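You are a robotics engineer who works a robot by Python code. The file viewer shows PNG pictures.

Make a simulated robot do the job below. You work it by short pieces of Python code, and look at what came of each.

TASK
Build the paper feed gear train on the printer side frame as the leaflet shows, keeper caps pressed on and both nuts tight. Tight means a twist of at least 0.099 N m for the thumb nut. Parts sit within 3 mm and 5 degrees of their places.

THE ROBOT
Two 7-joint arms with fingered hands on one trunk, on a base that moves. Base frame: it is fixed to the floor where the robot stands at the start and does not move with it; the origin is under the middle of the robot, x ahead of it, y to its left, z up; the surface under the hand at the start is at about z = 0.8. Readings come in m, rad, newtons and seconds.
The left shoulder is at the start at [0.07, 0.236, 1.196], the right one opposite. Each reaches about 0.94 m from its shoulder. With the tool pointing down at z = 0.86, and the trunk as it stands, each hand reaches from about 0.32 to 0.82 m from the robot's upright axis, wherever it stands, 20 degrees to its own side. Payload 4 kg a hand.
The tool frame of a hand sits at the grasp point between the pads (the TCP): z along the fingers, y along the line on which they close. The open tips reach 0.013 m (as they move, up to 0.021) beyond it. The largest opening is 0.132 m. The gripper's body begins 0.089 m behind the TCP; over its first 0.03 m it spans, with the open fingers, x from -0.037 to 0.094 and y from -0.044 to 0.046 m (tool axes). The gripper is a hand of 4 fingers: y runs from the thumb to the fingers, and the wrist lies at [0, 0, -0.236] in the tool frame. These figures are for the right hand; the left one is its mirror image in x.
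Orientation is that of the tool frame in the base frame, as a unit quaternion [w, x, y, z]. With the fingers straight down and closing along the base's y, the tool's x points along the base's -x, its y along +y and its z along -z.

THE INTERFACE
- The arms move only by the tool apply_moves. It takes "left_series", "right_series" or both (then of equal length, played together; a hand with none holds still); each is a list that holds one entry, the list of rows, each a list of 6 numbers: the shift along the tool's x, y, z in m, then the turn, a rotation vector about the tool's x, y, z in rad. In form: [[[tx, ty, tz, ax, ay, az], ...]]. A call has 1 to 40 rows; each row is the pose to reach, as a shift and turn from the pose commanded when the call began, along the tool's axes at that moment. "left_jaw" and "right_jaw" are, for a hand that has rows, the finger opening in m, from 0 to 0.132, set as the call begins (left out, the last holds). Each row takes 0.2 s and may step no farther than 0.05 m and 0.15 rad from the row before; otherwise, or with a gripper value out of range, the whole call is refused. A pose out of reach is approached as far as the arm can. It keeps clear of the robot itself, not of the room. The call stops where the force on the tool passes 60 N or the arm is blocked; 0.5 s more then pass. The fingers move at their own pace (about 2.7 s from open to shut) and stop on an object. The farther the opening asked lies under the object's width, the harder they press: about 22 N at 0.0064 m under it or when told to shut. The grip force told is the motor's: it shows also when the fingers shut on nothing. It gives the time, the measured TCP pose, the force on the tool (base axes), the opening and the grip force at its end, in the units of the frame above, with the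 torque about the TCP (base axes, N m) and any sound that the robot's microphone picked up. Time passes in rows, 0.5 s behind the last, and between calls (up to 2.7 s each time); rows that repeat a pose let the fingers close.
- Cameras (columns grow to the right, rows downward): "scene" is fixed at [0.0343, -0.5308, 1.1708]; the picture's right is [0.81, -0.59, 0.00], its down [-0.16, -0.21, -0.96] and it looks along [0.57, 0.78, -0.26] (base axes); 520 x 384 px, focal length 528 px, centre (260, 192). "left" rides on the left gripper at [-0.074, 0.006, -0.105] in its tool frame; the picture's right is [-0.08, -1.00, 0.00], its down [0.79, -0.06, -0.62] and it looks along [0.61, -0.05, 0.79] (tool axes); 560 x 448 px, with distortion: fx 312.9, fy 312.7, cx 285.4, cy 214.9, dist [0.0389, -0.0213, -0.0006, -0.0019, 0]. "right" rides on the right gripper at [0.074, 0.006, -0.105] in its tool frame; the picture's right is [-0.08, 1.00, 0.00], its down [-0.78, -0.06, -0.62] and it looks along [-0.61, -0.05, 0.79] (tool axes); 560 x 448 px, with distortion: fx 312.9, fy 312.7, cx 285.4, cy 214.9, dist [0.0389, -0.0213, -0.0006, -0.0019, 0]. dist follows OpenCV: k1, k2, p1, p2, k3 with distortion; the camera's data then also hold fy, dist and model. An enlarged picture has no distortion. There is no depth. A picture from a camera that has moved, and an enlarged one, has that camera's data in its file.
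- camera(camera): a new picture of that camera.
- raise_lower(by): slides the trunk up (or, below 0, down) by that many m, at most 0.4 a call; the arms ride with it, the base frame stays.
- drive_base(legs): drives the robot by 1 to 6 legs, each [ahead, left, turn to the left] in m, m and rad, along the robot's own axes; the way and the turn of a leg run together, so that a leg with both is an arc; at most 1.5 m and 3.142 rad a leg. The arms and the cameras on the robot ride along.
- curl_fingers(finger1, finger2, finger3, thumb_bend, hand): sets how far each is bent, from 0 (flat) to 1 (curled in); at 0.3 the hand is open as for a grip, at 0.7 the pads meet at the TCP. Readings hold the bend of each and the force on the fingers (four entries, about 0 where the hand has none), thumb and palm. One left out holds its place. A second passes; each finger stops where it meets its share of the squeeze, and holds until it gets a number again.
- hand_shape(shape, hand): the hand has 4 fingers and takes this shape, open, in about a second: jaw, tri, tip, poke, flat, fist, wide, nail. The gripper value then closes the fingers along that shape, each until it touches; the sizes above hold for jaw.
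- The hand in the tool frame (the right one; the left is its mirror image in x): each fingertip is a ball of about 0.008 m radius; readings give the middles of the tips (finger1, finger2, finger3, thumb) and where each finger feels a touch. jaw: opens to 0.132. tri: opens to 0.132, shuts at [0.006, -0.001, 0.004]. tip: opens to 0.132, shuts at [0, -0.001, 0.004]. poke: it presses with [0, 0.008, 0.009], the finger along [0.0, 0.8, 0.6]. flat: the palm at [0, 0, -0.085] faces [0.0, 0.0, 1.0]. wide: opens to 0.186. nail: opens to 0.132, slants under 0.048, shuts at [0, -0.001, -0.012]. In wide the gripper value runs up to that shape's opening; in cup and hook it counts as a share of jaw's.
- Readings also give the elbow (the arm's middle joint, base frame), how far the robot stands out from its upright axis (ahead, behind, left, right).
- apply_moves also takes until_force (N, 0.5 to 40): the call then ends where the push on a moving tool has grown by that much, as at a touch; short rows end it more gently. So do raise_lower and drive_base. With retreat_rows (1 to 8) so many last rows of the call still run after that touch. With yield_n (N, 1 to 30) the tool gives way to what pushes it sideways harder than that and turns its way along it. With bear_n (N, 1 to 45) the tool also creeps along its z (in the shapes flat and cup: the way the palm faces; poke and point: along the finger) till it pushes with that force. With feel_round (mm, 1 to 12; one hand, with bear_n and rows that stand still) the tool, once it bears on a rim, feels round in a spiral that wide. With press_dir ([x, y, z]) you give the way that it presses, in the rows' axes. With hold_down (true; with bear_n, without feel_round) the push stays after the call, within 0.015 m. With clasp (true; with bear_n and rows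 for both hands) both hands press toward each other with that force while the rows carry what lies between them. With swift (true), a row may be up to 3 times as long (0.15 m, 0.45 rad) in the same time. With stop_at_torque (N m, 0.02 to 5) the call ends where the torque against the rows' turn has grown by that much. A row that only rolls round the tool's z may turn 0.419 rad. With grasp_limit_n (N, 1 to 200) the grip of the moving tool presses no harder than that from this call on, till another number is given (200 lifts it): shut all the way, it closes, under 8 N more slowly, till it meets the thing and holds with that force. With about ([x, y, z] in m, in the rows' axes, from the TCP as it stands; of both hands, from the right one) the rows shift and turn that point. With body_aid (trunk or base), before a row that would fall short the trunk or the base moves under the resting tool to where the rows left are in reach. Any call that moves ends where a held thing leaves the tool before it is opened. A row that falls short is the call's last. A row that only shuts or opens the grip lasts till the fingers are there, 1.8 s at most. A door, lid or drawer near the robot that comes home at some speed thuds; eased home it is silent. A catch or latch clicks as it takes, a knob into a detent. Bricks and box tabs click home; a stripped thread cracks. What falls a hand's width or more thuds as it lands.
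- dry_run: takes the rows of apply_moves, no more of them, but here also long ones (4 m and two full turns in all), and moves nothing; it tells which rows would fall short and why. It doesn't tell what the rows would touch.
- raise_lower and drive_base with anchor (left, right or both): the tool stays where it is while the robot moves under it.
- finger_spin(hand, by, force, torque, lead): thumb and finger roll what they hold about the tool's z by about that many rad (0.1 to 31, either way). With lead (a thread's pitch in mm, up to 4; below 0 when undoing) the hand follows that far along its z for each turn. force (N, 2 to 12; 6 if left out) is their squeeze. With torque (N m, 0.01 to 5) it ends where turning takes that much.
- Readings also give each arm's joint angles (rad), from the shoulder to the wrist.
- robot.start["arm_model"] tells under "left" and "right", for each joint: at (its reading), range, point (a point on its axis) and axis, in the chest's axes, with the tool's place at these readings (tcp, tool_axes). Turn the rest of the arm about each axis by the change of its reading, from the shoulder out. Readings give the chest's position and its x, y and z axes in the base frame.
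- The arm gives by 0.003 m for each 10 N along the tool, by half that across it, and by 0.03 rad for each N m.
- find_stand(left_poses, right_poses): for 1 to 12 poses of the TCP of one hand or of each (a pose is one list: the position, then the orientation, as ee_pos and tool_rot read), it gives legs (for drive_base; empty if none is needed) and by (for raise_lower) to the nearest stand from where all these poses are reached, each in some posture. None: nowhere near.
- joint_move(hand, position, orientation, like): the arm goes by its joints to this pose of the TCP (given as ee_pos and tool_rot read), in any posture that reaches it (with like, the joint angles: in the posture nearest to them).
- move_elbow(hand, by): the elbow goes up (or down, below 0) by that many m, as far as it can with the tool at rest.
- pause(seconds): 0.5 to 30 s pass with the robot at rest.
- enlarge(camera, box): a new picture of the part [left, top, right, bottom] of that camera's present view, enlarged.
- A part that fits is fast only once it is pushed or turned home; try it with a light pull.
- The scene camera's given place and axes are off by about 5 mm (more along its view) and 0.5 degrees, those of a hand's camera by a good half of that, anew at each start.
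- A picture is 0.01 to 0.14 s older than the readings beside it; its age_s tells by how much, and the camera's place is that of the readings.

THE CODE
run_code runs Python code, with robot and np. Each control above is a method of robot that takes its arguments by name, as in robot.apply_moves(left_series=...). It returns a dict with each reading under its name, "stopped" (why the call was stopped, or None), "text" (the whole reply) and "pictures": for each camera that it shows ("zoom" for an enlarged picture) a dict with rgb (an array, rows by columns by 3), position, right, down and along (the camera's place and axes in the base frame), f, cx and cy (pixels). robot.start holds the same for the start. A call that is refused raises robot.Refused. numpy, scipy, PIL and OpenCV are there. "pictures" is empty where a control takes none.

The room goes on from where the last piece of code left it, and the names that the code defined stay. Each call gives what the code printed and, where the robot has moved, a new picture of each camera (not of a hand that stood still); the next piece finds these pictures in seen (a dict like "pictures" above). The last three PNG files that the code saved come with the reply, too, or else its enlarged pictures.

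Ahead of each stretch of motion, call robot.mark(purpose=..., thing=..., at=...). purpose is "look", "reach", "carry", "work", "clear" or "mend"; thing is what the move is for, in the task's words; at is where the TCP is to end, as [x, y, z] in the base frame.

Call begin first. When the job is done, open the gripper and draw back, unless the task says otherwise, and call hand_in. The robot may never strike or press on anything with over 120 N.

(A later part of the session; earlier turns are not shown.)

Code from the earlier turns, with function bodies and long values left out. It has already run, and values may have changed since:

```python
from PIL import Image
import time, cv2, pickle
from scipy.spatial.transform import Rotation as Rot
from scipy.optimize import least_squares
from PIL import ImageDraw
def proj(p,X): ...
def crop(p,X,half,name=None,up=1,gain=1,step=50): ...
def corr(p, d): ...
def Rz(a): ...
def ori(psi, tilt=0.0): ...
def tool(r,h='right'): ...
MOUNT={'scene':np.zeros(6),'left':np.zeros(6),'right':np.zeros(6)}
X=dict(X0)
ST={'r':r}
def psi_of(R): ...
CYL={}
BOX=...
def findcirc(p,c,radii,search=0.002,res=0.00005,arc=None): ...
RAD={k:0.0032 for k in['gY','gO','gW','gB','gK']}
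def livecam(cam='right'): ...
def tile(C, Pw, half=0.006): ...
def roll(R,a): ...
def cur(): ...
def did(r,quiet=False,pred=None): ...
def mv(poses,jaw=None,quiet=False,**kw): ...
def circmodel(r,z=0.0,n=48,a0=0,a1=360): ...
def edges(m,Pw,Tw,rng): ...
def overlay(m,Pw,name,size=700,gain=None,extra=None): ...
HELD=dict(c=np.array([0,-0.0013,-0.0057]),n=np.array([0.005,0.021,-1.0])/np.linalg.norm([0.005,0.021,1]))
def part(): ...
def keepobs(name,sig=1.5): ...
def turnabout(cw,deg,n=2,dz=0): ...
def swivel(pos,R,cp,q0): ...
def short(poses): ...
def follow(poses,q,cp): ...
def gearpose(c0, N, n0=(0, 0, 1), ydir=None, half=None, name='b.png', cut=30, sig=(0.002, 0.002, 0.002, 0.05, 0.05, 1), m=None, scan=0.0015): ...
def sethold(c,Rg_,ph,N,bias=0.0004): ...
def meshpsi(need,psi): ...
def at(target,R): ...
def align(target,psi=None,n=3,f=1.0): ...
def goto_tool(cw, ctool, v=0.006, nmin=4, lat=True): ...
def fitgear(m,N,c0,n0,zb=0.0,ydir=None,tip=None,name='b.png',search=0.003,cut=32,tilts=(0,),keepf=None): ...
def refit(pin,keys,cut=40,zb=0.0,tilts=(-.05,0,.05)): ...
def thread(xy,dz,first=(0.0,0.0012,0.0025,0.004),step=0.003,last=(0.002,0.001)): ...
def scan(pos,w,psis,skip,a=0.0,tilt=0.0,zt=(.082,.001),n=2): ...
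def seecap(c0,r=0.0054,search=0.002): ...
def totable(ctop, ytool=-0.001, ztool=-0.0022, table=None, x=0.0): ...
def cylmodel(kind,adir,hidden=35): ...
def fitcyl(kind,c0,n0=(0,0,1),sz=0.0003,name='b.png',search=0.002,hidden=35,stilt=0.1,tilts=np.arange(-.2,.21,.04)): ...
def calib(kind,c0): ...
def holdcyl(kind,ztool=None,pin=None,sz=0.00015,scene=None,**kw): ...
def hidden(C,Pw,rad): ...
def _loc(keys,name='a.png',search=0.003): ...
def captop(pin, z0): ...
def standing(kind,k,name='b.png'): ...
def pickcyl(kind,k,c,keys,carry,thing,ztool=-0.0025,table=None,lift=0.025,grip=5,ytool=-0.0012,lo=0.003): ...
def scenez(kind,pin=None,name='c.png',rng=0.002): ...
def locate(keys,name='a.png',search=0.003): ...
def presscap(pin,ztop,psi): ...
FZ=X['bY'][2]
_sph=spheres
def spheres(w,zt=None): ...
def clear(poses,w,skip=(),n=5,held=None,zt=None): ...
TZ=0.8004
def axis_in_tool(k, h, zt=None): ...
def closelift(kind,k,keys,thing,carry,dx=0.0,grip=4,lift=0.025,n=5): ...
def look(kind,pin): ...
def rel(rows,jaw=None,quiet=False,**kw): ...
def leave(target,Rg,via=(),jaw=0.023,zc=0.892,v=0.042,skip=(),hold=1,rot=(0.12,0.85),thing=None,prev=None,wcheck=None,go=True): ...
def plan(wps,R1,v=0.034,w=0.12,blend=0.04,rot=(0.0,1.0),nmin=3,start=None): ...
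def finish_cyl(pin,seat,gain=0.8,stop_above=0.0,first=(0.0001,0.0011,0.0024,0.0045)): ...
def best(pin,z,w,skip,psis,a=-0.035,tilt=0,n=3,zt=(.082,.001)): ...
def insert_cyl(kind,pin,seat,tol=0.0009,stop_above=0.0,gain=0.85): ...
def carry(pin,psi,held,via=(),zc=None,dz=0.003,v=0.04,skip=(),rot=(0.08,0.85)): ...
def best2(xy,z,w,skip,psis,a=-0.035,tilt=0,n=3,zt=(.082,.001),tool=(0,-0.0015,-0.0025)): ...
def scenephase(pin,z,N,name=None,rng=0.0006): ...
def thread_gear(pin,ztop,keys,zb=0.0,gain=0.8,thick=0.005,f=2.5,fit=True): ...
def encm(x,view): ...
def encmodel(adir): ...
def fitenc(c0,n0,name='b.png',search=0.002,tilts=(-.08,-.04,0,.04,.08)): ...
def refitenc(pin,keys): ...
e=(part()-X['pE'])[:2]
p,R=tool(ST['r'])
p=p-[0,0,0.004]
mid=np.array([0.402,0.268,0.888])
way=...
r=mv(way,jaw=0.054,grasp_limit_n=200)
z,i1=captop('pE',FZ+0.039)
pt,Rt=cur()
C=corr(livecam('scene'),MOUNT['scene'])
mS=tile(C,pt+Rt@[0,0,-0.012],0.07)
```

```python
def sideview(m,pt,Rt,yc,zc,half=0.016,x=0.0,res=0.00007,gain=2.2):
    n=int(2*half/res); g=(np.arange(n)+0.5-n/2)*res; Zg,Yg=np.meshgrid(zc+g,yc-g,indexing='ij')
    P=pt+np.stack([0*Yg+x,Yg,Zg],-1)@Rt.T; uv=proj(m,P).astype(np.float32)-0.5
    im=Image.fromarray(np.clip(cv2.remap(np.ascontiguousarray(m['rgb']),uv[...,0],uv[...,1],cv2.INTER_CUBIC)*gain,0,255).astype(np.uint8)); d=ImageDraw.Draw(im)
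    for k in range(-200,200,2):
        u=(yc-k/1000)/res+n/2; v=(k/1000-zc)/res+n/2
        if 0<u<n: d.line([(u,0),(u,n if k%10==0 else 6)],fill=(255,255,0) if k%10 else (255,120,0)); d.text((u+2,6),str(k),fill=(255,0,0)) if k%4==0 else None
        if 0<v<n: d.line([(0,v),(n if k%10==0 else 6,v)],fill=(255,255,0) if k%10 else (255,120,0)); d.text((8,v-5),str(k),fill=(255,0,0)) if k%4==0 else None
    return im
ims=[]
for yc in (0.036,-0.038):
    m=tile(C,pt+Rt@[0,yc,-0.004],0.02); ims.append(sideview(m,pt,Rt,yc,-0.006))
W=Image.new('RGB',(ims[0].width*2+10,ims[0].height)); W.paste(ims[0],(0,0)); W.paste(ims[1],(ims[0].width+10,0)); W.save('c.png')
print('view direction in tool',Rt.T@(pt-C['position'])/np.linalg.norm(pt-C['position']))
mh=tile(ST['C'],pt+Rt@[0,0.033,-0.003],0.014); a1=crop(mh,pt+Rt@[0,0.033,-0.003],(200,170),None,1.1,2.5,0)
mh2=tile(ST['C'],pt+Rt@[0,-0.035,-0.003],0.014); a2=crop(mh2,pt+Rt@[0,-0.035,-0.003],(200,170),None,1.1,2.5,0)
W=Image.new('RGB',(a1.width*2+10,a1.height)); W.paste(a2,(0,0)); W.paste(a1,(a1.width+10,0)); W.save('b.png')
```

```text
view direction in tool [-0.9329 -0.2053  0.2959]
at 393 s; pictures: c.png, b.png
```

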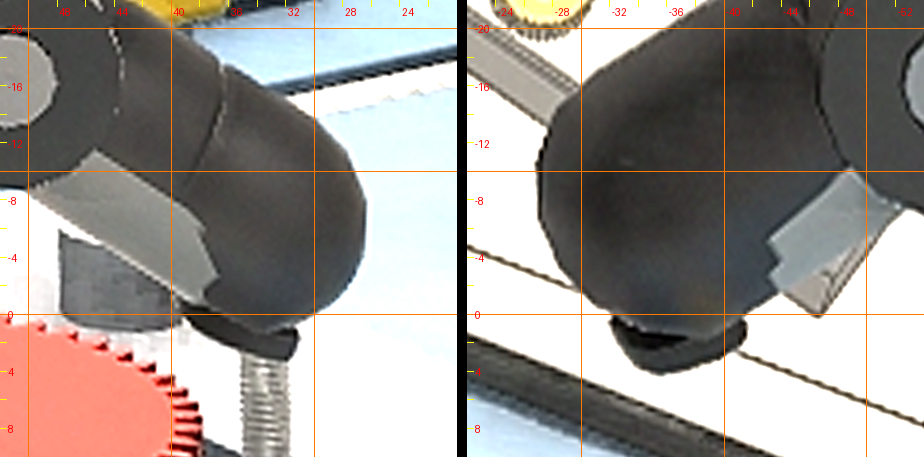

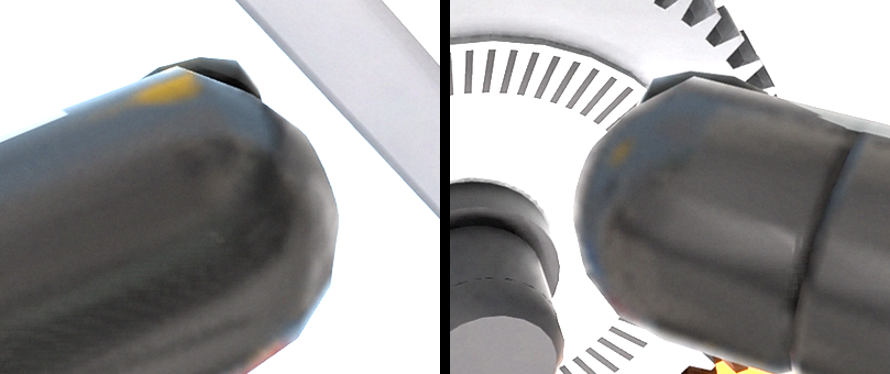

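```python
Q=np.array([X[k] for k in('qA','qB','qC','qD')]); print(Q)
print([round(float(np.linalg.norm(Q[i]-Q[(i+1)%4]))*1000,1) for i in range(4)])
pc=Q.mean(0); pc[2]=0.8034
HP=[('h1','p1'),('h2','p2'),('hW','pW'),('hB','pB'),('hK','pK'),('hR','pR'),('hO','pO')]
A=np.array([X[a][:2] for a,b in HP]); B=np.array([X[b][:2] for a,b in HP]); a0,b0=A.mean(0),B.mean(0)
Hm=(A-a0).T@(B-b0); yaw=np.arctan2(Hm[0,1]-Hm[1,0],Hm[0,0]+Hm[1,1]); R2=Rz(yaw)[:2,:2]
print('yaw',np.degrees(yaw),'residuals',(((A-a0)@R2.T+b0-B)*1000).round(2).tolist())
pcF=np.r_[R2@(pc[:2]-a0)+b0,FZ+0.027]; print('plate middle',pc,'goes to',pcF)
e1=BOX['plate'][2]; ang=np.degrees(np.arctan2(e1[1],e1[0])); print('long axis',ang)
print('holes in plate',{a:((Rz(-np.radians(ang))@(X[a]-pc))[:2]*1000).round(1).tolist() for a,b in HP})
psiP=ang+180; psiF=psiP+np.degrees(yaw); print(psiP,psiF)
ST['shape']='nail'
RP=roll(ori(psiP),-0.01); pP=np.array([*pc[:2],TZ])-RP@[0,-0.001,-0.0025]
print('pick',clear([(pP,RP)],0.049,skip=['plate'],zt=(.085,.001),n=5),short([(pP+[0,0,.03],RP)]))
RF=roll(ori(psiF),-0.01); pF=np.array([*pcF[:2],FZ+0.024])-RF@[0,-0.002,-0.0025]
print('place',clear([(pF,RF)],0.049,zt=(.085,.001),n=7))
```

```text
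[[0.6174 0.1001 0.8034]
 [0.6266 0.0441 0.8034]
 [0.7901 0.0706 0.8034]
 [0.7808 0.1266 0.8034]]
[56.7, 165.6, 56.7, 165.6]
yaw -84.176699065469 residuals [[-0.11, -0.07], [0.03, -0.15], [0.0, 0.2], [-0.07, 0.05], [0.1, 0.03], [0.08, -0.15], [-0.04, 0.08]]
plate middle [0.7037 0.0854 0.8034] goes to [0.3599 0.4197 0.8516]
long axis 9.361057063073263
holes in plate {'h1': [-74.8, 16.6], 'h2': [76.1, 21.2], 'hW': [-42.1, -9.5], 'hB': [-14.9, 9.3], 'hK': [14.2, -15.0], 'hR': [41.2, 7.3], 'hO': [69.8, -21.8]}
189.36105706307328 105.18435799760428
pick n2 -0.6(finger@0), stand 8.5(thumb@0), leaflet 16.8(palm@0), n1 23.6(spare@0), psu 27.6(spare@0) every row is in reach
place black 5.8(finger@0), blackS 8.4(finger@0), blue 11.6(thumb@0), pinK 11.8(finger@0), capY 11.9(finger@0), red 12.8(thumb@0), blueS 13.3(thumb@0)
at 393 s; pictures: scene
```

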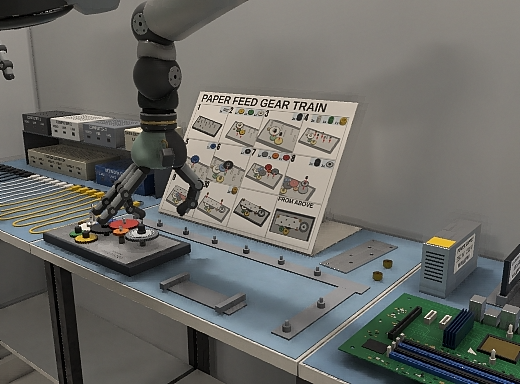

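```python
RP=roll(ori(psiP+4),-0.008); tP=np.array([*pc[:2],TZ+0.024])-RP@[0,-0.001,0.0]
way=plan([np.array([0.52,0.10,0.89]),np.array([0.63,0.05,0.885]),np.r_[tP[:2]-[0.004,0.002],0.868],tP],RP,v=0.04,w=0.135,rot=(0.0,0.88),blend=0.05)
print(len(way),clear(way,0.052,zt=None),short(way))
if short(way).startswith('every'):
    robot.mark(purpose='reach',thing='plate',at=[float(pc[0]),float(pc[1]),0.8])
    r=mv(way,jaw=0.0518,grasp_limit_n=200)
    print(r['right_fingertips'],r['right_joint angles'])
    KP=['h1','h2','hW','hB','hK','hR','hO','n1','n2','r1','rN']
    locate(KP)
```

```text
24 leaflet 5.2(thumb@20), plate 7.1(thumb@23), n2 13.2(finger@23), psu 18.9(spare@17), grey 27.3(finger@0) every row is in reach
t=399.2 | pos [0.7048 0.084  0.8255] psi 193.4 z [ 0.005 -0.009] | F [0.4, 0.3, 0.0] T [0.0, 0.01, 0.0] | open 0.0525 grip 0.1 ff [0.0, 0.0, 0.0, 0.0, 0.1]
[[0.0224, 0.1024, -0.0131], [0.0001, 0.0334, -0.0078], [-0.0232, 0.1023, -0.0135], [0.0001, -0.0348, -0.0098]] [1.682, 0.826, -2.178, 1.201, -1.101, 0.243, -2.463]
located [0.7036 0.0822 0.826 ] z [ 0.0039 -0.0103] psi 193.45 ['h1', 'hW', 'hB', 'hK', 'hR'] shift [1.2 1.8 0.7] max res 0.13
   located minus aim (mm): [-0.3 -2.2  1.6] turn (mrad) [-2.5 -2.1  1.6]
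at 399 s; pictures: scene, right, a.png
```

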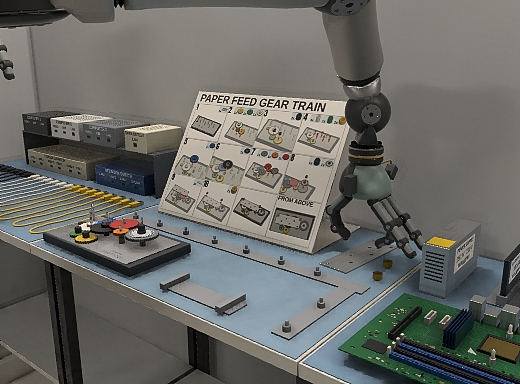

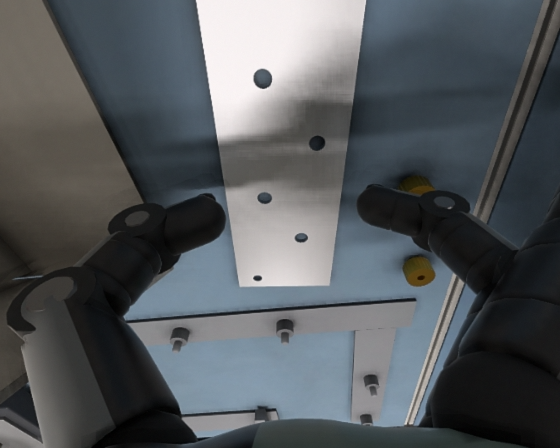

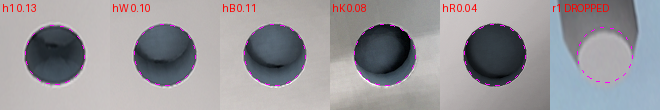

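```python
way=goto_tool([pc[0],pc[1],TZ+0.0055],[0,-0.001,0.0],v=0.006)
print(clear(way,0.0525,zt=None,skip=['plate']))
r=mv(way,until_force=2.5)
pt,Rt=locate(['h1','hW','hB','hK','hR','hO'])
print('plate middle in tool',Rt.T@(pc-pt),'tcp above table',pt[2]-TZ, r['right_fingertips'],r['right_opening'])
def planview(m,pt,Rt,yc,z,half=0.013,xc=0.0,res=0.00006,gain=2.5,lines=()):
    n=int(2*half/res); g=(np.arange(n)+0.5-n/2)*res; Xg,Yg=np.meshgrid(xc-g,yc+g,indexing='ij')
    P=pt+np.stack([Xg,Yg,0*Yg+z],-1)@Rt.T; uv=proj(m,P).astype(np.float32)-0.5
    im=Image.fromarray(np.clip(cv2.remap(np.ascontiguousarray(m['rgb']),uv[...,0],uv[...,1],cv2.INTER_CUBIC)*gain,0,255).astype(np.uint8)); d=ImageDraw.Draw(im)
    for k in range(-200,200,2):
        u=(k/1000-yc)/res+n/2; v=(xc-k/1000)/res+n/2
        if 0<u<n: d.line([(u,0),(u,8)],fill=(255,0,0)); d.text((u+2,8),str(k),fill=(255,0,0)) if k%4==0 else None
        if 0<v<n: d.line([(0,v),(8,v)],fill=(255,0,0)); d.text((10,v-5),str(k),fill=(255,0,0)) if k%4==0 else None
    for a,b in lines:
        a,b=Rt.T@(a-pt),Rt.T@(b-pt); d.line([((q[1]-yc)/res+n/2,(xc-q[0])/res+n/2) for q in (a,b)],fill=(0,255,0))
    return im
def two(ims,name):
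    W=Image.new('RGB',(sum(i.width for i in ims)+10*(len(ims)-1),max(i.height for i in ims))); x0=0
    for i in ims: W.paste(i,(x0,0)); x0+=i.width+10
    W.save(name)
ED=[(X['qA'],X['qD']),(X['qB'],X['qC'])]
two([planview(tile(ST['C'],pt+Rt@[0,yc,0],0.016),pt,Rt,yc,-0.0005,lines=ED) for yc in (-0.033,0.031)],'b.png')
C=corr(livecam('scene'),MOUNT['scene']); m=tile(C,pc,0.075); crop(m,pc+[0,0,0.006],(230,110),'c.png',2.0,1.4,0)
```

```text
n2 2.5(finger@5), leaflet 13.1(thumb@0), stand 21.0(thumb@5), psu 27.2(spare@0), n1 35.3(spare@5)
t=400.7 | pos [0.704  0.086  0.8053] psi 193.4 z [ 0.005 -0.009] | F [0.2, 0.4, -0.8] T [-0.01, -0.02, 0.03] | open 0.0525 grip 0.0 ff [0.0, 0.0, 0.0, 0.0, 0.0]
located [0.7037 0.0842 0.8057] z [ 0.004  -0.0101] psi 193.44 ['h1', 'hW', 'hB', 'hK', 'hR'] shift [ 0.8  1.5 -0.1] max res 0.11
   located minus aim (mm): [-0.3 -0.2 -0.2] turn (mrad) [ 0.2 -0.  -0.1]
plate middle in tool [ 0.0003 -0.0011  0.0023] tcp above table 0.005278455766421497 [[0.0224, 0.1024, -0.0131], [0.0001, 0.0334, -0.0078], [-0.0232, 0.1023, -0.0135], [0.0001, -0.0348, -0.0098]] 0.0525
at 401 s; pictures: scene, right, a.png, b.png, c.png
```

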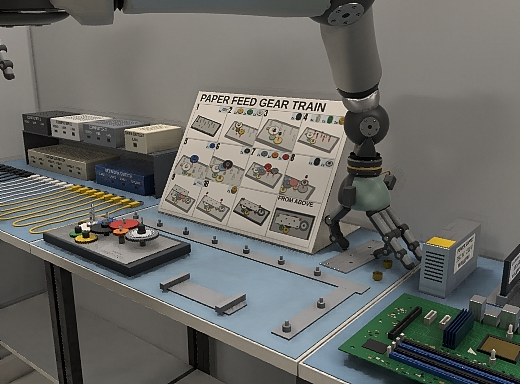

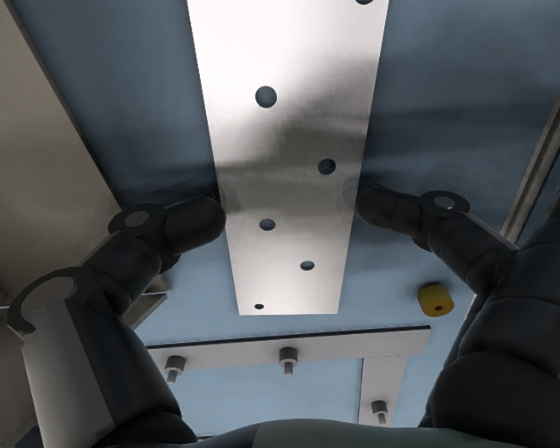

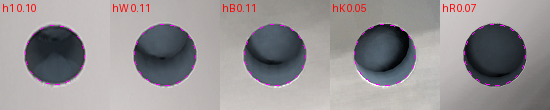

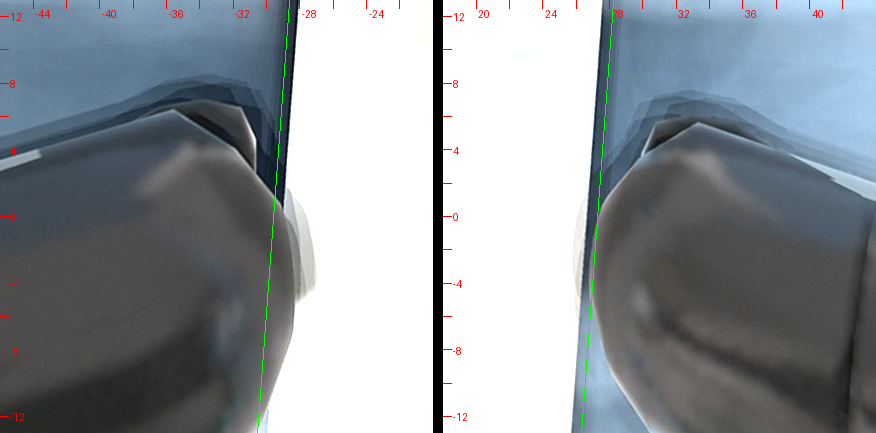

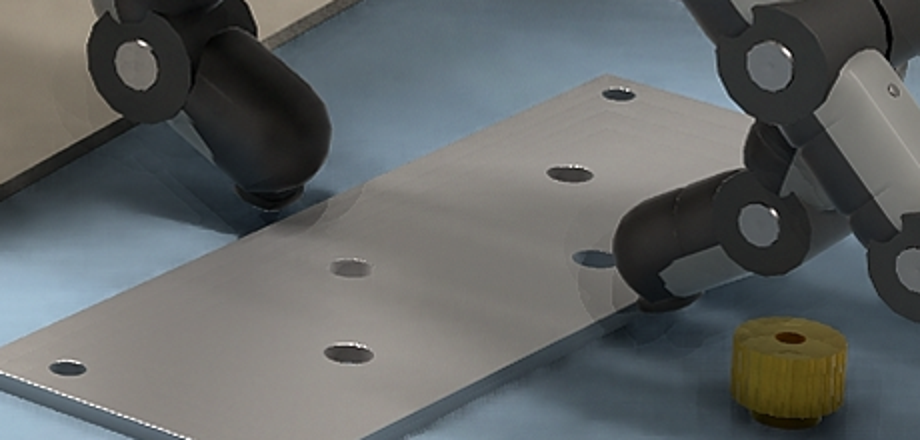

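```python
p,R=cur(); d=R@np.array([0.0002,-0.0003,0])
r=mv([(p+d-[0,0,z],R) for z in (0.0015,0.003,0.0042,0.0052,0.006,0.0068,0.0076)],until_force=6.0)
pt,Rt=locate(['h1','hW','hB','hK','hR','hO'])
print('plate middle in tool',Rt.T@(pc-pt),'tcp above table',pt[2]-TZ, r['right_fingertips'],r['right_opening'])
two([planview(tile(ST['C'],pt+Rt@[0,yc,0],0.016),pt,Rt,yc,-0.001,lines=ED) for yc in (-0.033,0.031)],'b.png')
C=corr(livecam('scene'),MOUNT['scene']); m=tile(C,pc,0.075); crop(m,pc+[0,0,0.006],(230,110),'c.png',2.0,1.4,0)
```

```text
t=402.6 | pos [0.706  0.0877 0.7998] psi 193.4 z [ 0.007 -0.007] | F [-2.4, -0.5, 5.3] T [0.08, 0.03, 0.02] | open 0.0514 grip 0.1 ff [0.0, 1.5, 0.0, 0.0, 3.5]
    ['right_touch: [-, [-0.0009, 0.0306, -0.001], -, [-0.0008, -0.0315, 0.0]]']
located [0.7034 0.086  0.8006] z [ 0.0053 -0.0081] psi 193.44 ['h1', 'hW', 'hB', 'hK', 'hR'] shift [1.1 2.4 0.1] max res 0.12
   located minus aim (mm): [-0.4  1.4  2.5] turn (mrad) [ 2.  -1.3 -0. ]
plate middle in tool [ 0.0001  0.0007 -0.0028] tcp above table 0.00018374070117188612 [[0.0224, 0.1024, -0.0131], [0.0003, 0.0344, -0.008], [-0.0232, 0.1023, -0.0135], [0.0001, -0.0348, -0.0098]] 0.0514
at 403 s; pictures: scene, right, a.png, b.png, c.png
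```

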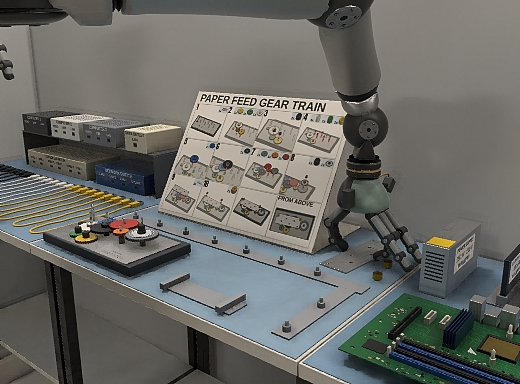

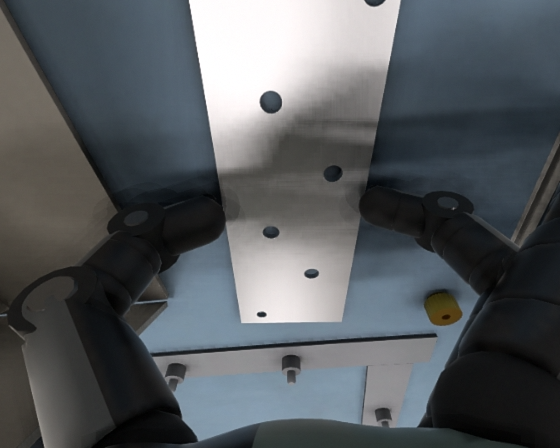

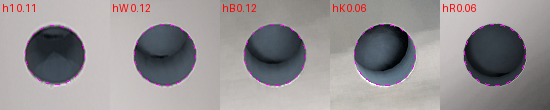

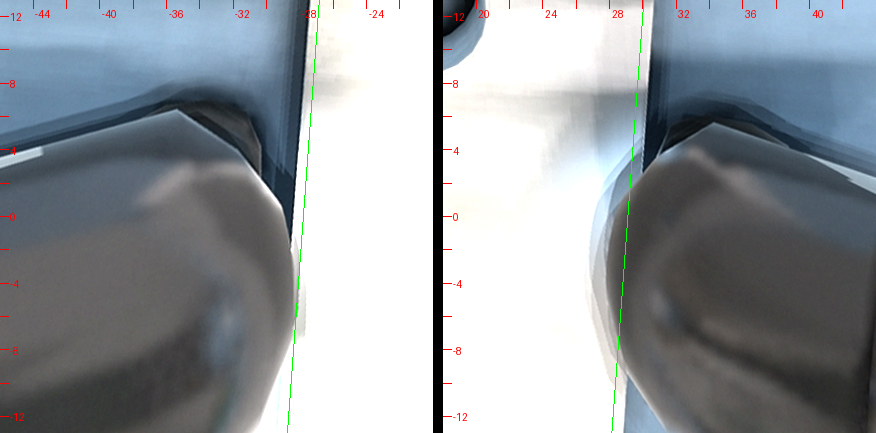

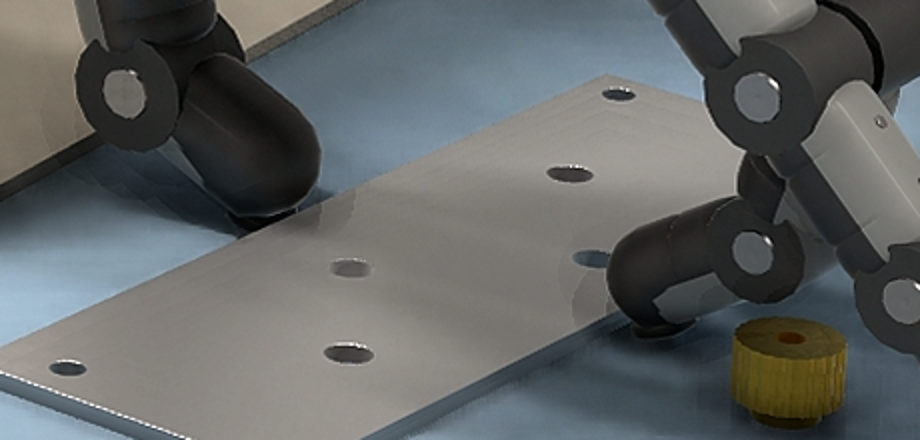

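```python
r=rel([[0,0,0.0012,0,0,0]]*4,jaw=0.0,grasp_limit_n=12)
print(r['right_fingertips'],r['right_opening'],r['right_bend'])
X['eN']=X['rN']
pt,Rt=locate(['n1','r1','rN','r2'])
print('tcp above table',pt[2]-TZ)
two([planview(tile(ST['C'],pt+Rt@[0,yc,0],0.016),pt,Rt,yc,-0.004,lines=ED) for yc in (-0.033,0.031)],'b.png')
C=corr(livecam('scene'),MOUNT['scene']); m=tile(C,pc,0.075); crop(m,pc+[0,0,0.006],(230,110),'c.png',2.0,1.4,0)
```

```text
t=403.8 | pos [0.7051 0.0859 0.7986] psi 193.3 z [ 0.007 -0.011] | F [-0.8, -1.0, 7.1] T [-0.19, -0.03, 0.0] | open 0.0501 grip 4.7 ff [0.9, 5.4, 1.0, 0.1, 5.8]
    ['right_mean force: [-1.36, -0.58, 7.4]', 'right_touch: [[0.0236, 0.096, 0.0001], [0.0018, 0.029, -0.0025], [-0.0228, 0.0952, 0.0005], [-0.0019, -0.0282, -0.0026]]']
[[0.0232, 0.0958, -0.0076], [0.0006, 0.0337, -0.009], [-0.0234, 0.095, -0.0074], [0.0, -0.0343, -0.0113]] 0.0501 [0.09, 0.58, 0.09, 0.42]
located [0.7045 0.086  0.7993] z [ 0.0061 -0.0109] psi 193.35 ['r1'] shift [ 0.2  0.4 -0.2] max res 0.02
   located minus aim (mm): [ 1.   0.  -0.1] turn (mrad) [-2.8 -0.8 -1.6]
tcp above table -0.0010730070408003778
at 404 s; pictures: scene, a.png, b.png, c.png
```

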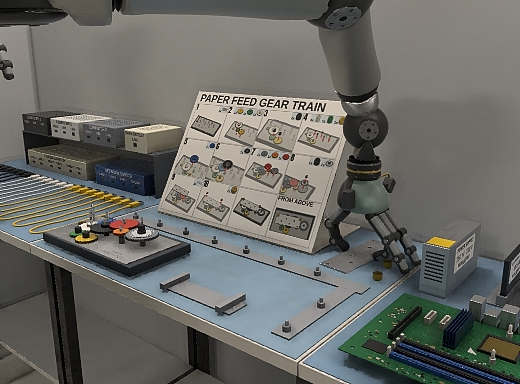

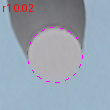

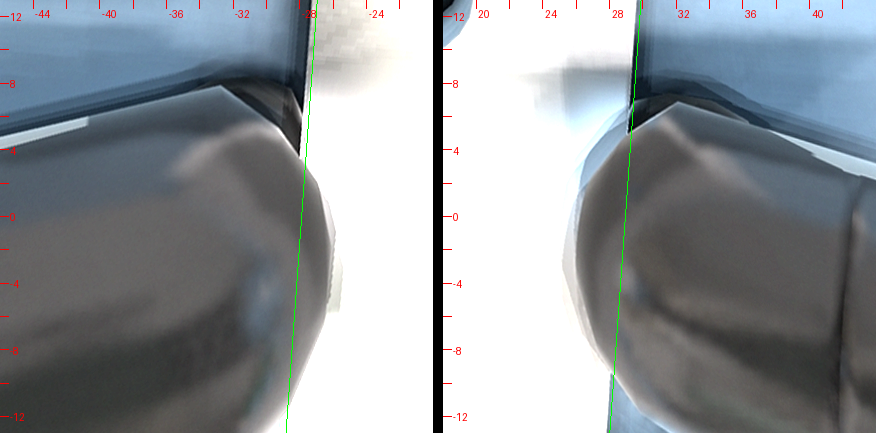

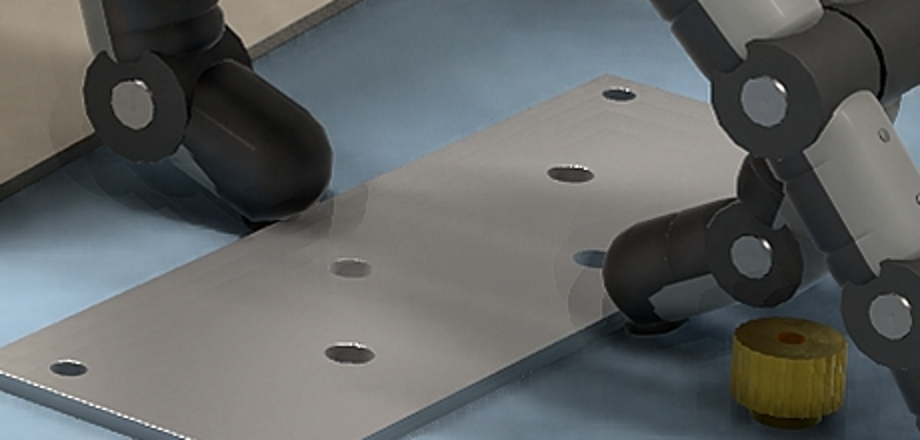

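```python
RPL=Rz(np.radians(ang)); HL={k:RPL.T@(X[k]-pc)*[1,1,0] for k in ('h1','h2','hW','hB','hK','hR','hO')}   # holes in the plate's frame
QL=np.array([RPL.T@(X[k]-pc)*[1,1,0] for k in('qA','qB','qC','qD')])
def inview(C,P,mg=14):
    u,v=proj(C,P); return mg<u<560-mg and mg<v<448-mg
def fitplate(keys=('h1','hW','hB','hK','hR','hO'),name='b.png',search=0.003,scene=(),sig=(.003,.003,.003,.05,.05,.05),quiet=False):
    pt,Rt=cur(); c0=pt+Rt@HELD['c']; R0=Rt@HELD['R']; D=[]
    for cam,ks in (('hand',keys),('scene',scene)):
        Cc=ST['C'] if cam=='hand' else (corr(livecam('scene'),MOUNT['scene']) if ks else None)
        for k in ks:
            P=c0+R0@HL[k]
            if cam=='hand' and not inview(Cc,P): continue
            m=tile(Cc,P,0.009); c,q=findcirc(m,P,RAD[k],search); D.append([k,m,proj(m,c),1.0 if cam=='hand' else 0.6])
    pose=lambda d:(c0+d[:3],Rot.from_rotvec(d[3:]).as_matrix()@R0)
    def f(d):
        c,R=pose(d); out=[]
        for k,m,uv,w in D:
            P=c+R@HL[k]; out.append((proj(m,P)-uv)*np.linalg.norm(P-m['position'])/m['f']*1000*w/0.1)
        return np.concatenate(out+[d/np.array(sig)])
    s=least_squares(f,np.zeros(6),x_scale=[1e-3]*3+[.01]*3,loss='soft_l1'); c,R=pose(s.x)
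    HELD.update(c=Rt.T@(c-pt),R=Rt.T@R,n=Rt.T@R[:,2]); res=np.linalg.norm(s.fun[:-6].reshape(-1,2),axis=1)*0.1
    two([overlay(m,c+(HL[k]+circmodel(RAD[k],0,40)[0])@R.T,None,150) for k,m,uv,w in D],name)
    print('plate in tool',HELD['c'],'world normal',R[:2,2].round(4),'yaw %.2f'%np.degrees(np.arctan2(R[1,0],R[0,0])),'pitch (h2 end up) %.4f'%R[2,0],'res',dict(zip([d[0] for d in D],res.round(2).tolist())))
    return c,R
pt,Rt=cur(); HELD.update(c=Rt.T@(pc-pt),R=Rt.T@RPL)
c,R=fitplate(); print(c)
robot.mark(purpose='carry',thing='plate',at=[float(pcF[0]),float(pcF[1]),0.846])
p,R=cur(); p0=p-[0,0,0.0024]
r=mv([(p0+[0,0,z],R) for z in (0.002,0.005,0.009,0.014,0.018,0.02,0.02,0.02)],) if False else rel([[0,0,-z,0,0,0] for z in (0.002,0.005,0.009,0.014,0.018,0.02,0.02)])
locate(['r1','r2','rN','rG'] if 'rG' in X else ['r1','r2','rN']); c,R=fitplate(); print(c)
C=corr(livecam('scene'),MOUNT['scene']); m=tile(C,c,0.1); crop(m,c,(270,130),'c.png',1.7,1.4,0)
```

```text
plate in tool [-0.0002  0.0003 -0.0038] world normal [ 0.0011 -0.0059] yaw 9.35 pitch (h2 end up) -0.0001 res {'h1': 0.03, 'hW': 0.02, 'hB': 0.12, 'hK': 0.07, 'hR': 0.04}
[0.7043 0.0857 0.8031]
t=405.7 | pos [0.7053 0.087  0.8171] psi 193.4 z [ 0.005 -0.009] | F [-0.9, -0.5, -1.3] T [0.02, 0.0, 0.0] | open 0.0503 grip 11.9 ff [0.0, 8.9, 0.0, 0.0, 8.8]
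    ['right_touch: [-, [0.0038, 0.0294, -0.0012], -, [-0.0056, -0.028, -0.0012]]']
located [0.705  0.0861 0.8172] z [ 0.0057 -0.0087] psi 193.39 ['r1', 'r2'] shift [1.5 0.8 0.5] max res 0.16
   located minus aim (mm): [ 0.6 -0.  -2.1] turn (mrad) [2.2 0.5 0.7]
plate in tool [-0.     -0.0001 -0.0024] world normal [0.0039 0.0297] yaw 12.38 pitch (h2 end up) -0.0101 res {'h1': 1.38, 'hW': 1.2, 'hB': 0.44, 'hK': 0.07, 'hR': 0.84}
[0.7049 0.0862 0.8196]
at 406 s; pictures: scene, right, a.png, b.png, c.png
```

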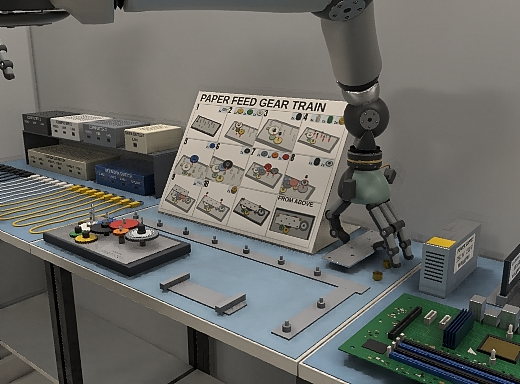

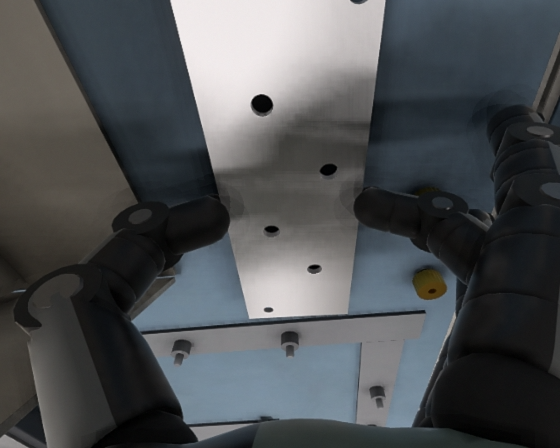

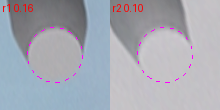

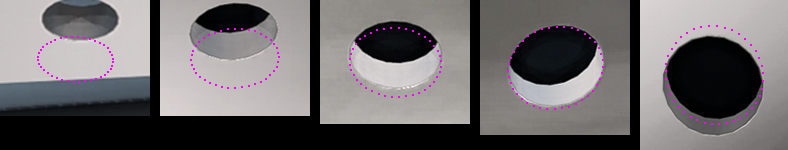

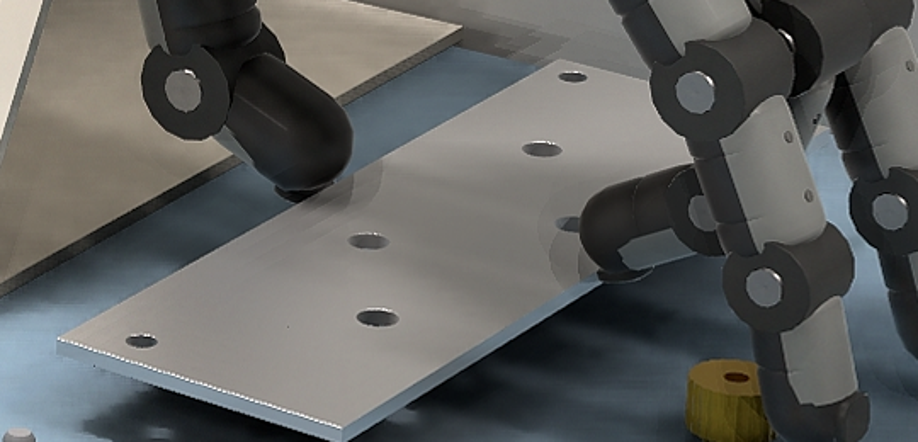

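```python
def coarseplate(pitches=np.arange(-0.2,0.21,0.01),yaws=np.arange(-0.03,0.031,0.005),keys=('h1','hW','hB','hK','hR')):
    pt,Rt=cur(); c0=pt+Rt@HELD['c']; R0=Rt@HELD['R']; M={k:tile(ST['C'],c0+R0@HL[k],0.02) for k in keys if inview(ST['C'],c0+R0@HL[k])}; best=None
    for a in pitches:
        for b in yaws:
            R=R0@Rot.from_rotvec([0,-a,b]).as_matrix(); sc=0
            for k,m in M.items():
                P,T=circmodel(RAD[k],0,24); sc+=np.sqrt(edges(m,c0+(HL[k]+P)@R.T,T@R.T,3)[3]).mean()
            if best is None or sc>best[0]: best=(sc,R,a,b)
    HELD['R']=Rt.T@best[1]; print('coarse',best[2:])
pt,Rt=cur(); HELD.update(c=np.array([0,-0.0003,-0.0025]),R=Rt.T@Rz(np.radians(13.2)))
coarseplate(); c,R=fitplate(search=0.002); c,R=fitplate(search=0.0015); print(c)
print('corners above table',((c+QL@R.T)[:,2]-0.003-TZ)*1000)
```

```text
coarse (np.float64(0.0400000000000002), np.float64(-0.014999999999999996))
plate in tool [-0.0001 -0.     -0.0019] world normal [-0.0355 -0.0171] yaw 12.50 pitch (h2 end up) 0.0383 res {'h1': 0.04, 'hW': 0.02, 'hB': 0.08, 'hK': 0.05, 'hR': 0.01}
plate in tool [-0.0001 -0.     -0.002 ] world normal [-0.0355 -0.0177] yaw 12.49 pitch (h2 end up) 0.0385 res {'h1': 0.03, 'hW': 0.02, 'hB': 0.1, 'hK': 0.05, 'hR': 0.02}
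[0.7049 0.0861 0.8192]
corners above table [12.8658 12.3182 18.6901 19.2356]
at 406 s; pictures: b.png
```

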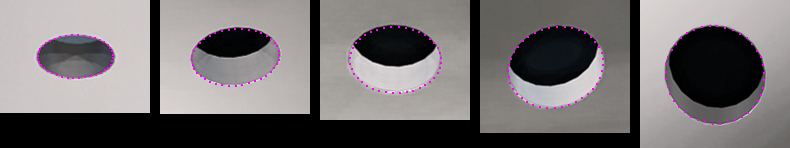

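```python
est=ST['est']; r=did(robot.pause(seconds=2.0)); ST['est']=est
print(r['right_fingertips'],r['right_opening'])
locate(['r1','r2','rN']); c,R=fitplate(search=0.002); print(c)
pt,Rt=cur(); C=corr(livecam('scene'),MOUNT['scene'])
ims=[]
for yc in (-0.029,0.029):
    P=pt+Rt@[0,yc,-0.002]; m=tile(C,P,0.012); ims.append(crop(m,P,(70,50),None,3.4,1.8,0))
two(ims,'c.png')
two([planview(tile(ST['C'],pt+Rt@[0,yc,0],0.016),pt,Rt,yc,-0.002,gain=1.6) for yc in (-0.031,0.03)],'d.png')
```

```text
t=407.7 | pos [0.7053 0.087  0.817 ] psi 193.4 z [ 0.005 -0.009] | F [-1.1, 0.2, -0.8] T [0.01, 0.0, -0.01] | open 0.0503 grip 12.0 ff [0.0, 8.8, 0.0, 0.0, 8.8]
    ['right_mean force: [0.12, 0.04, -0.8]', 'right_touch: [-, [0.0037, 0.0292, -0.0008], -, [-0.0051, -0.0282, -0.0016]]']
[[0.0224, 0.0787, 0.0041], [0.0, 0.0314, -0.0093], [-0.023, 0.0781, 0.004], [0.0, -0.0343, -0.0113]] 0.0503
located [0.7049 0.0861 0.817 ] z [ 0.0053 -0.0085] psi 193.38 ['r1', 'r2'] shift [1.3 1.1 0.3] max res 0.13
plate in tool [-0.0001  0.0001 -0.0019] world normal [-0.0348 -0.0184] yaw 12.49 pitch (h2 end up) 0.0380 res {'h1': 0.03, 'hW': 0.02, 'hB': 0.1, 'hK': 0.05, 'hR': 0.02}
[0.7048 0.086  0.8189]
at 408 s; pictures: scene, b.png, c.png, d.png
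```

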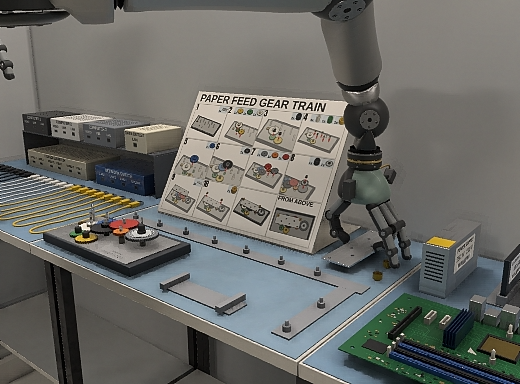

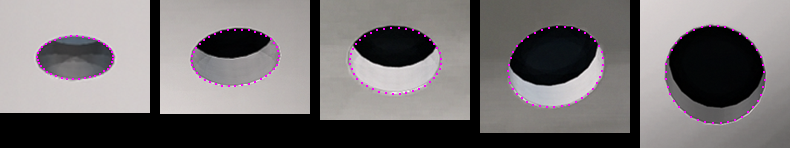

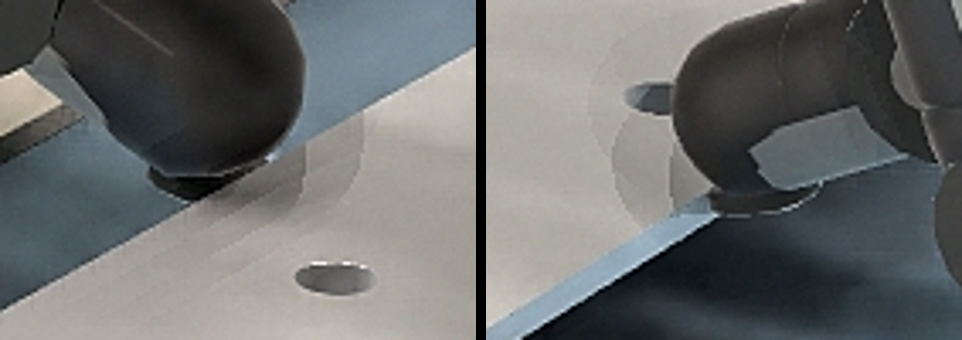

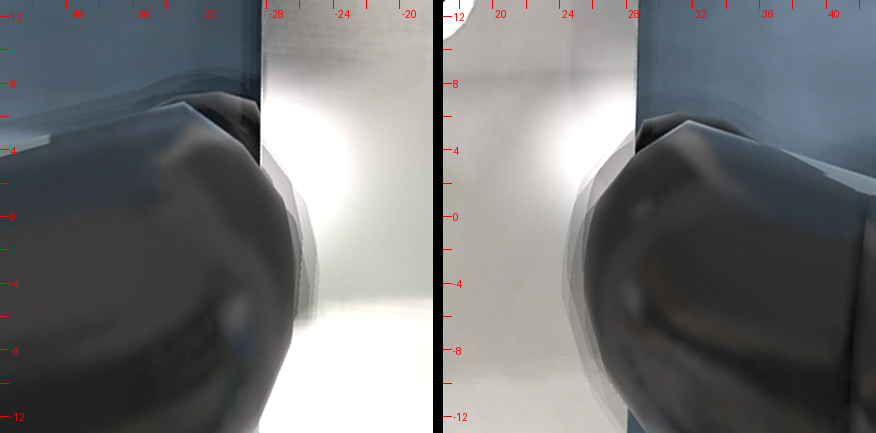

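```python
RPF=Rz(np.radians(ang)+yaw)
def platepose(ztop,dxy=(0,0)):
    Rt=RPF@HELD['R'].T; return np.array([pcF[0]+dxy[0],pcF[1]+dxy[1],ztop])-Rt@HELD['c'],Rt
_sph0=_sph
def withplate(on):
    global _sph
    if not on: _sph=_sph0; return
    E=np.vstack([QL[i]+(QL[(i+1)%4]-QL[i])*t for i in range(4) for t in np.linspace(0,1,10,endpoint=False)]+[np.array([x,y,0]) for x in np.linspace(-.075,.075,16) for y in(-.018,-.006,.006,.018)])-[0,0,0.0015]
    S2=np.c_[HELD['c']+E@HELD['R'].T,np.full(len(E),0.0015)]
    def f(w,zt=None):
        nm,S=_sph0(w,zt); return nm+['PLATE']*len(S2),np.vstack([S,S2])
    _sph=f
BOX.pop('plate',None); withplate(True)
hov,RH=platepose(0.8715); p,R=cur(); print('psi at the frame',psi_of(RH))
way=plan([np.r_[p[:2]+[-0.006,-0.006],0.868],np.array([0.63,0.04,0.885]),np.array([0.52,0.10,0.893]),np.array([0.41,0.29,0.895]),np.r_[hov[:2]+[0.002,-0.006],0.893],hov],RH,v=0.03,w=0.1,rot=(0.12,0.88),blend=0.05)
print(len(way),clear(way,0.0494,zt=(.079,.004),n=7),short(way))
```

```text
psi at the frame 106.09832642250606
27 leaflet -3.4(thumb@2), n2 3.5(spare@0), stud2 5.4(PLATE@26), stud1 5.5(PLATE@26), pinB 11.4(PLATE@26), pinK 11.4(PLATE@26), pinR 11.4(PLATE@26) every row is in reach
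at 408 s; pictures: scene
```

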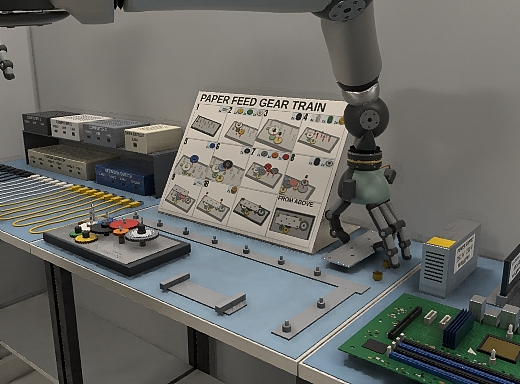

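```python
way=plan([np.array([0.7055,0.081,0.835]),np.array([0.705,0.056,0.858]),np.array([0.63,0.032,0.885]),np.array([0.52,0.095,0.893]),np.array([0.41,0.29,0.895]),np.r_[hov[:2]+[0.002,-0.006],0.893],hov],RH,v=0.03,w=0.1,rot=(0.15,0.88),blend=0.04)
print(len(way),clear(way,0.0494,zt=(.079,.004),n=8),short(way))
```

```text
28 psu -0.8(spare@5), n2 3.9(spare@0), stud2 5.4(PLATE@27), stud1 5.5(PLATE@27), leaflet 5.8(thumb@1), pinB 11.4(PLATE@27), pinK 11.4(PLATE@27), pinR 11.4(PLATE@27) every row is in reach
at 408 s; pictures: scene
```

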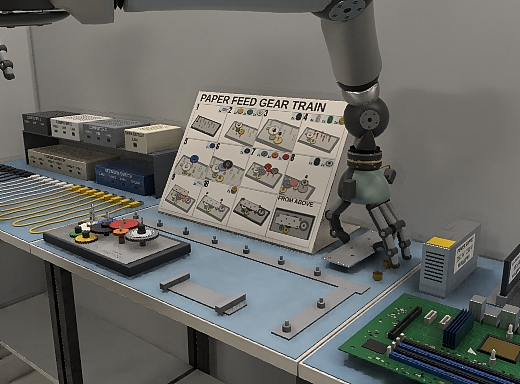

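```python
way=plan([np.array([0.7065,0.076,0.833]),np.array([0.705,0.060,0.853]),np.array([0.63,0.042,0.888]),np.array([0.52,0.095,0.893]),np.array([0.41,0.29,0.895]),np.r_[hov[:2]+[0.002,-0.006],0.893],hov],RH,v=0.03,w=0.1,rot=(0.15,0.88),blend=0.04)
s=clear(way,0.0494,zt=(.079,.004),n=6); print(len(way),s,short(way))
```

```text
28 n2 4.5(spare@0), psu 5.4(spare@4), stud2 5.4(PLATE@27), stud1 5.5(PLATE@27), leaflet 8.4(thumb@1), pinB 11.4(PLATE@27) every row is in reach
at 408 s; pictures: scene
```

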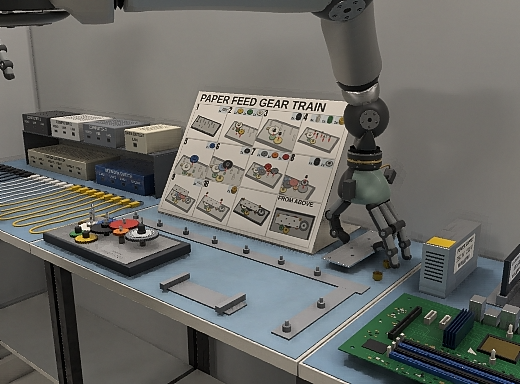

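```python
r=mv(way)
KF=['eB','rR','eW','rE','mot']
locate(KF); coarseplate(pitches=np.arange(-0.06,0.061,0.01),yaws=np.arange(-0.02,0.021,0.005)); c,R=fitplate(search=0.002)
def holeerr():
    pt,Rt=cur(); c=pt+Rt@HELD['c']; R=Rt@HELD['R']
    print({a:((c+R@HL[a]-X[b]-[0,0,0.003])*1000).round(2).tolist() for a,b in HP}); return c,R
holeerr()
C=corr(livecam('scene'),MOUNT['scene']); m=tile(C,c,0.085); crop(m,c-[0,0,0.008],(280,150),'c.png',1.7,1.4,0)
```

```text
t=414.3 | pos [0.3598 0.4211 0.8693] psi 105.9 z [-0.032  0.027] | F [0.2, -1.3, -0.5] T [0.0, 0.0, 0.0] | open 0.0512 grip 11.7 ff [0.0, 9.0, 0.1, 0.0, 8.9]
    ['right_touch: [-, [0.0023, 0.0296, -0.0005], -, [-0.0039, -0.0271, -0.0022]]']
located [0.3595 0.4196 0.8677] z [-0.0249  0.026 ] psi 106.49 ['rR', 'mot'] shift [ 0.5 -1.   0.6] max res 0.19
   located minus aim (mm): [-0.5 -0.1 -1.9] turn (mrad) [-2.1 -3.5  6.9]
coarse (np.float64(1.3877787807814457e-17), np.float64(0.020000000000000007))
plate in tool [-0.0001  0.0012 -0.0017] world normal [-0.0384 -0.0078] yaw -74.21 pitch (h2 end up) 0.0030 res {'h1': 0.05, 'hW': 0.04, 'hB': 0.13, 'hK': 0.12, 'hR': 0.04}
{'h1': [-2.49, -0.46, 3.75], 'h2': [-0.83, -0.07, 4.23], 'hW': [-1.95, -0.37, 8.79], 'hB': [-1.81, -0.25, 9.57], 'hK': [-1.26, -0.44, 8.7], 'hR': [-1.09, -0.31, 9.62], 'hO': [-0.81, -0.29, 8.61]}
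at 414 s; pictures: scene, right, a.png, b.png, c.png
```

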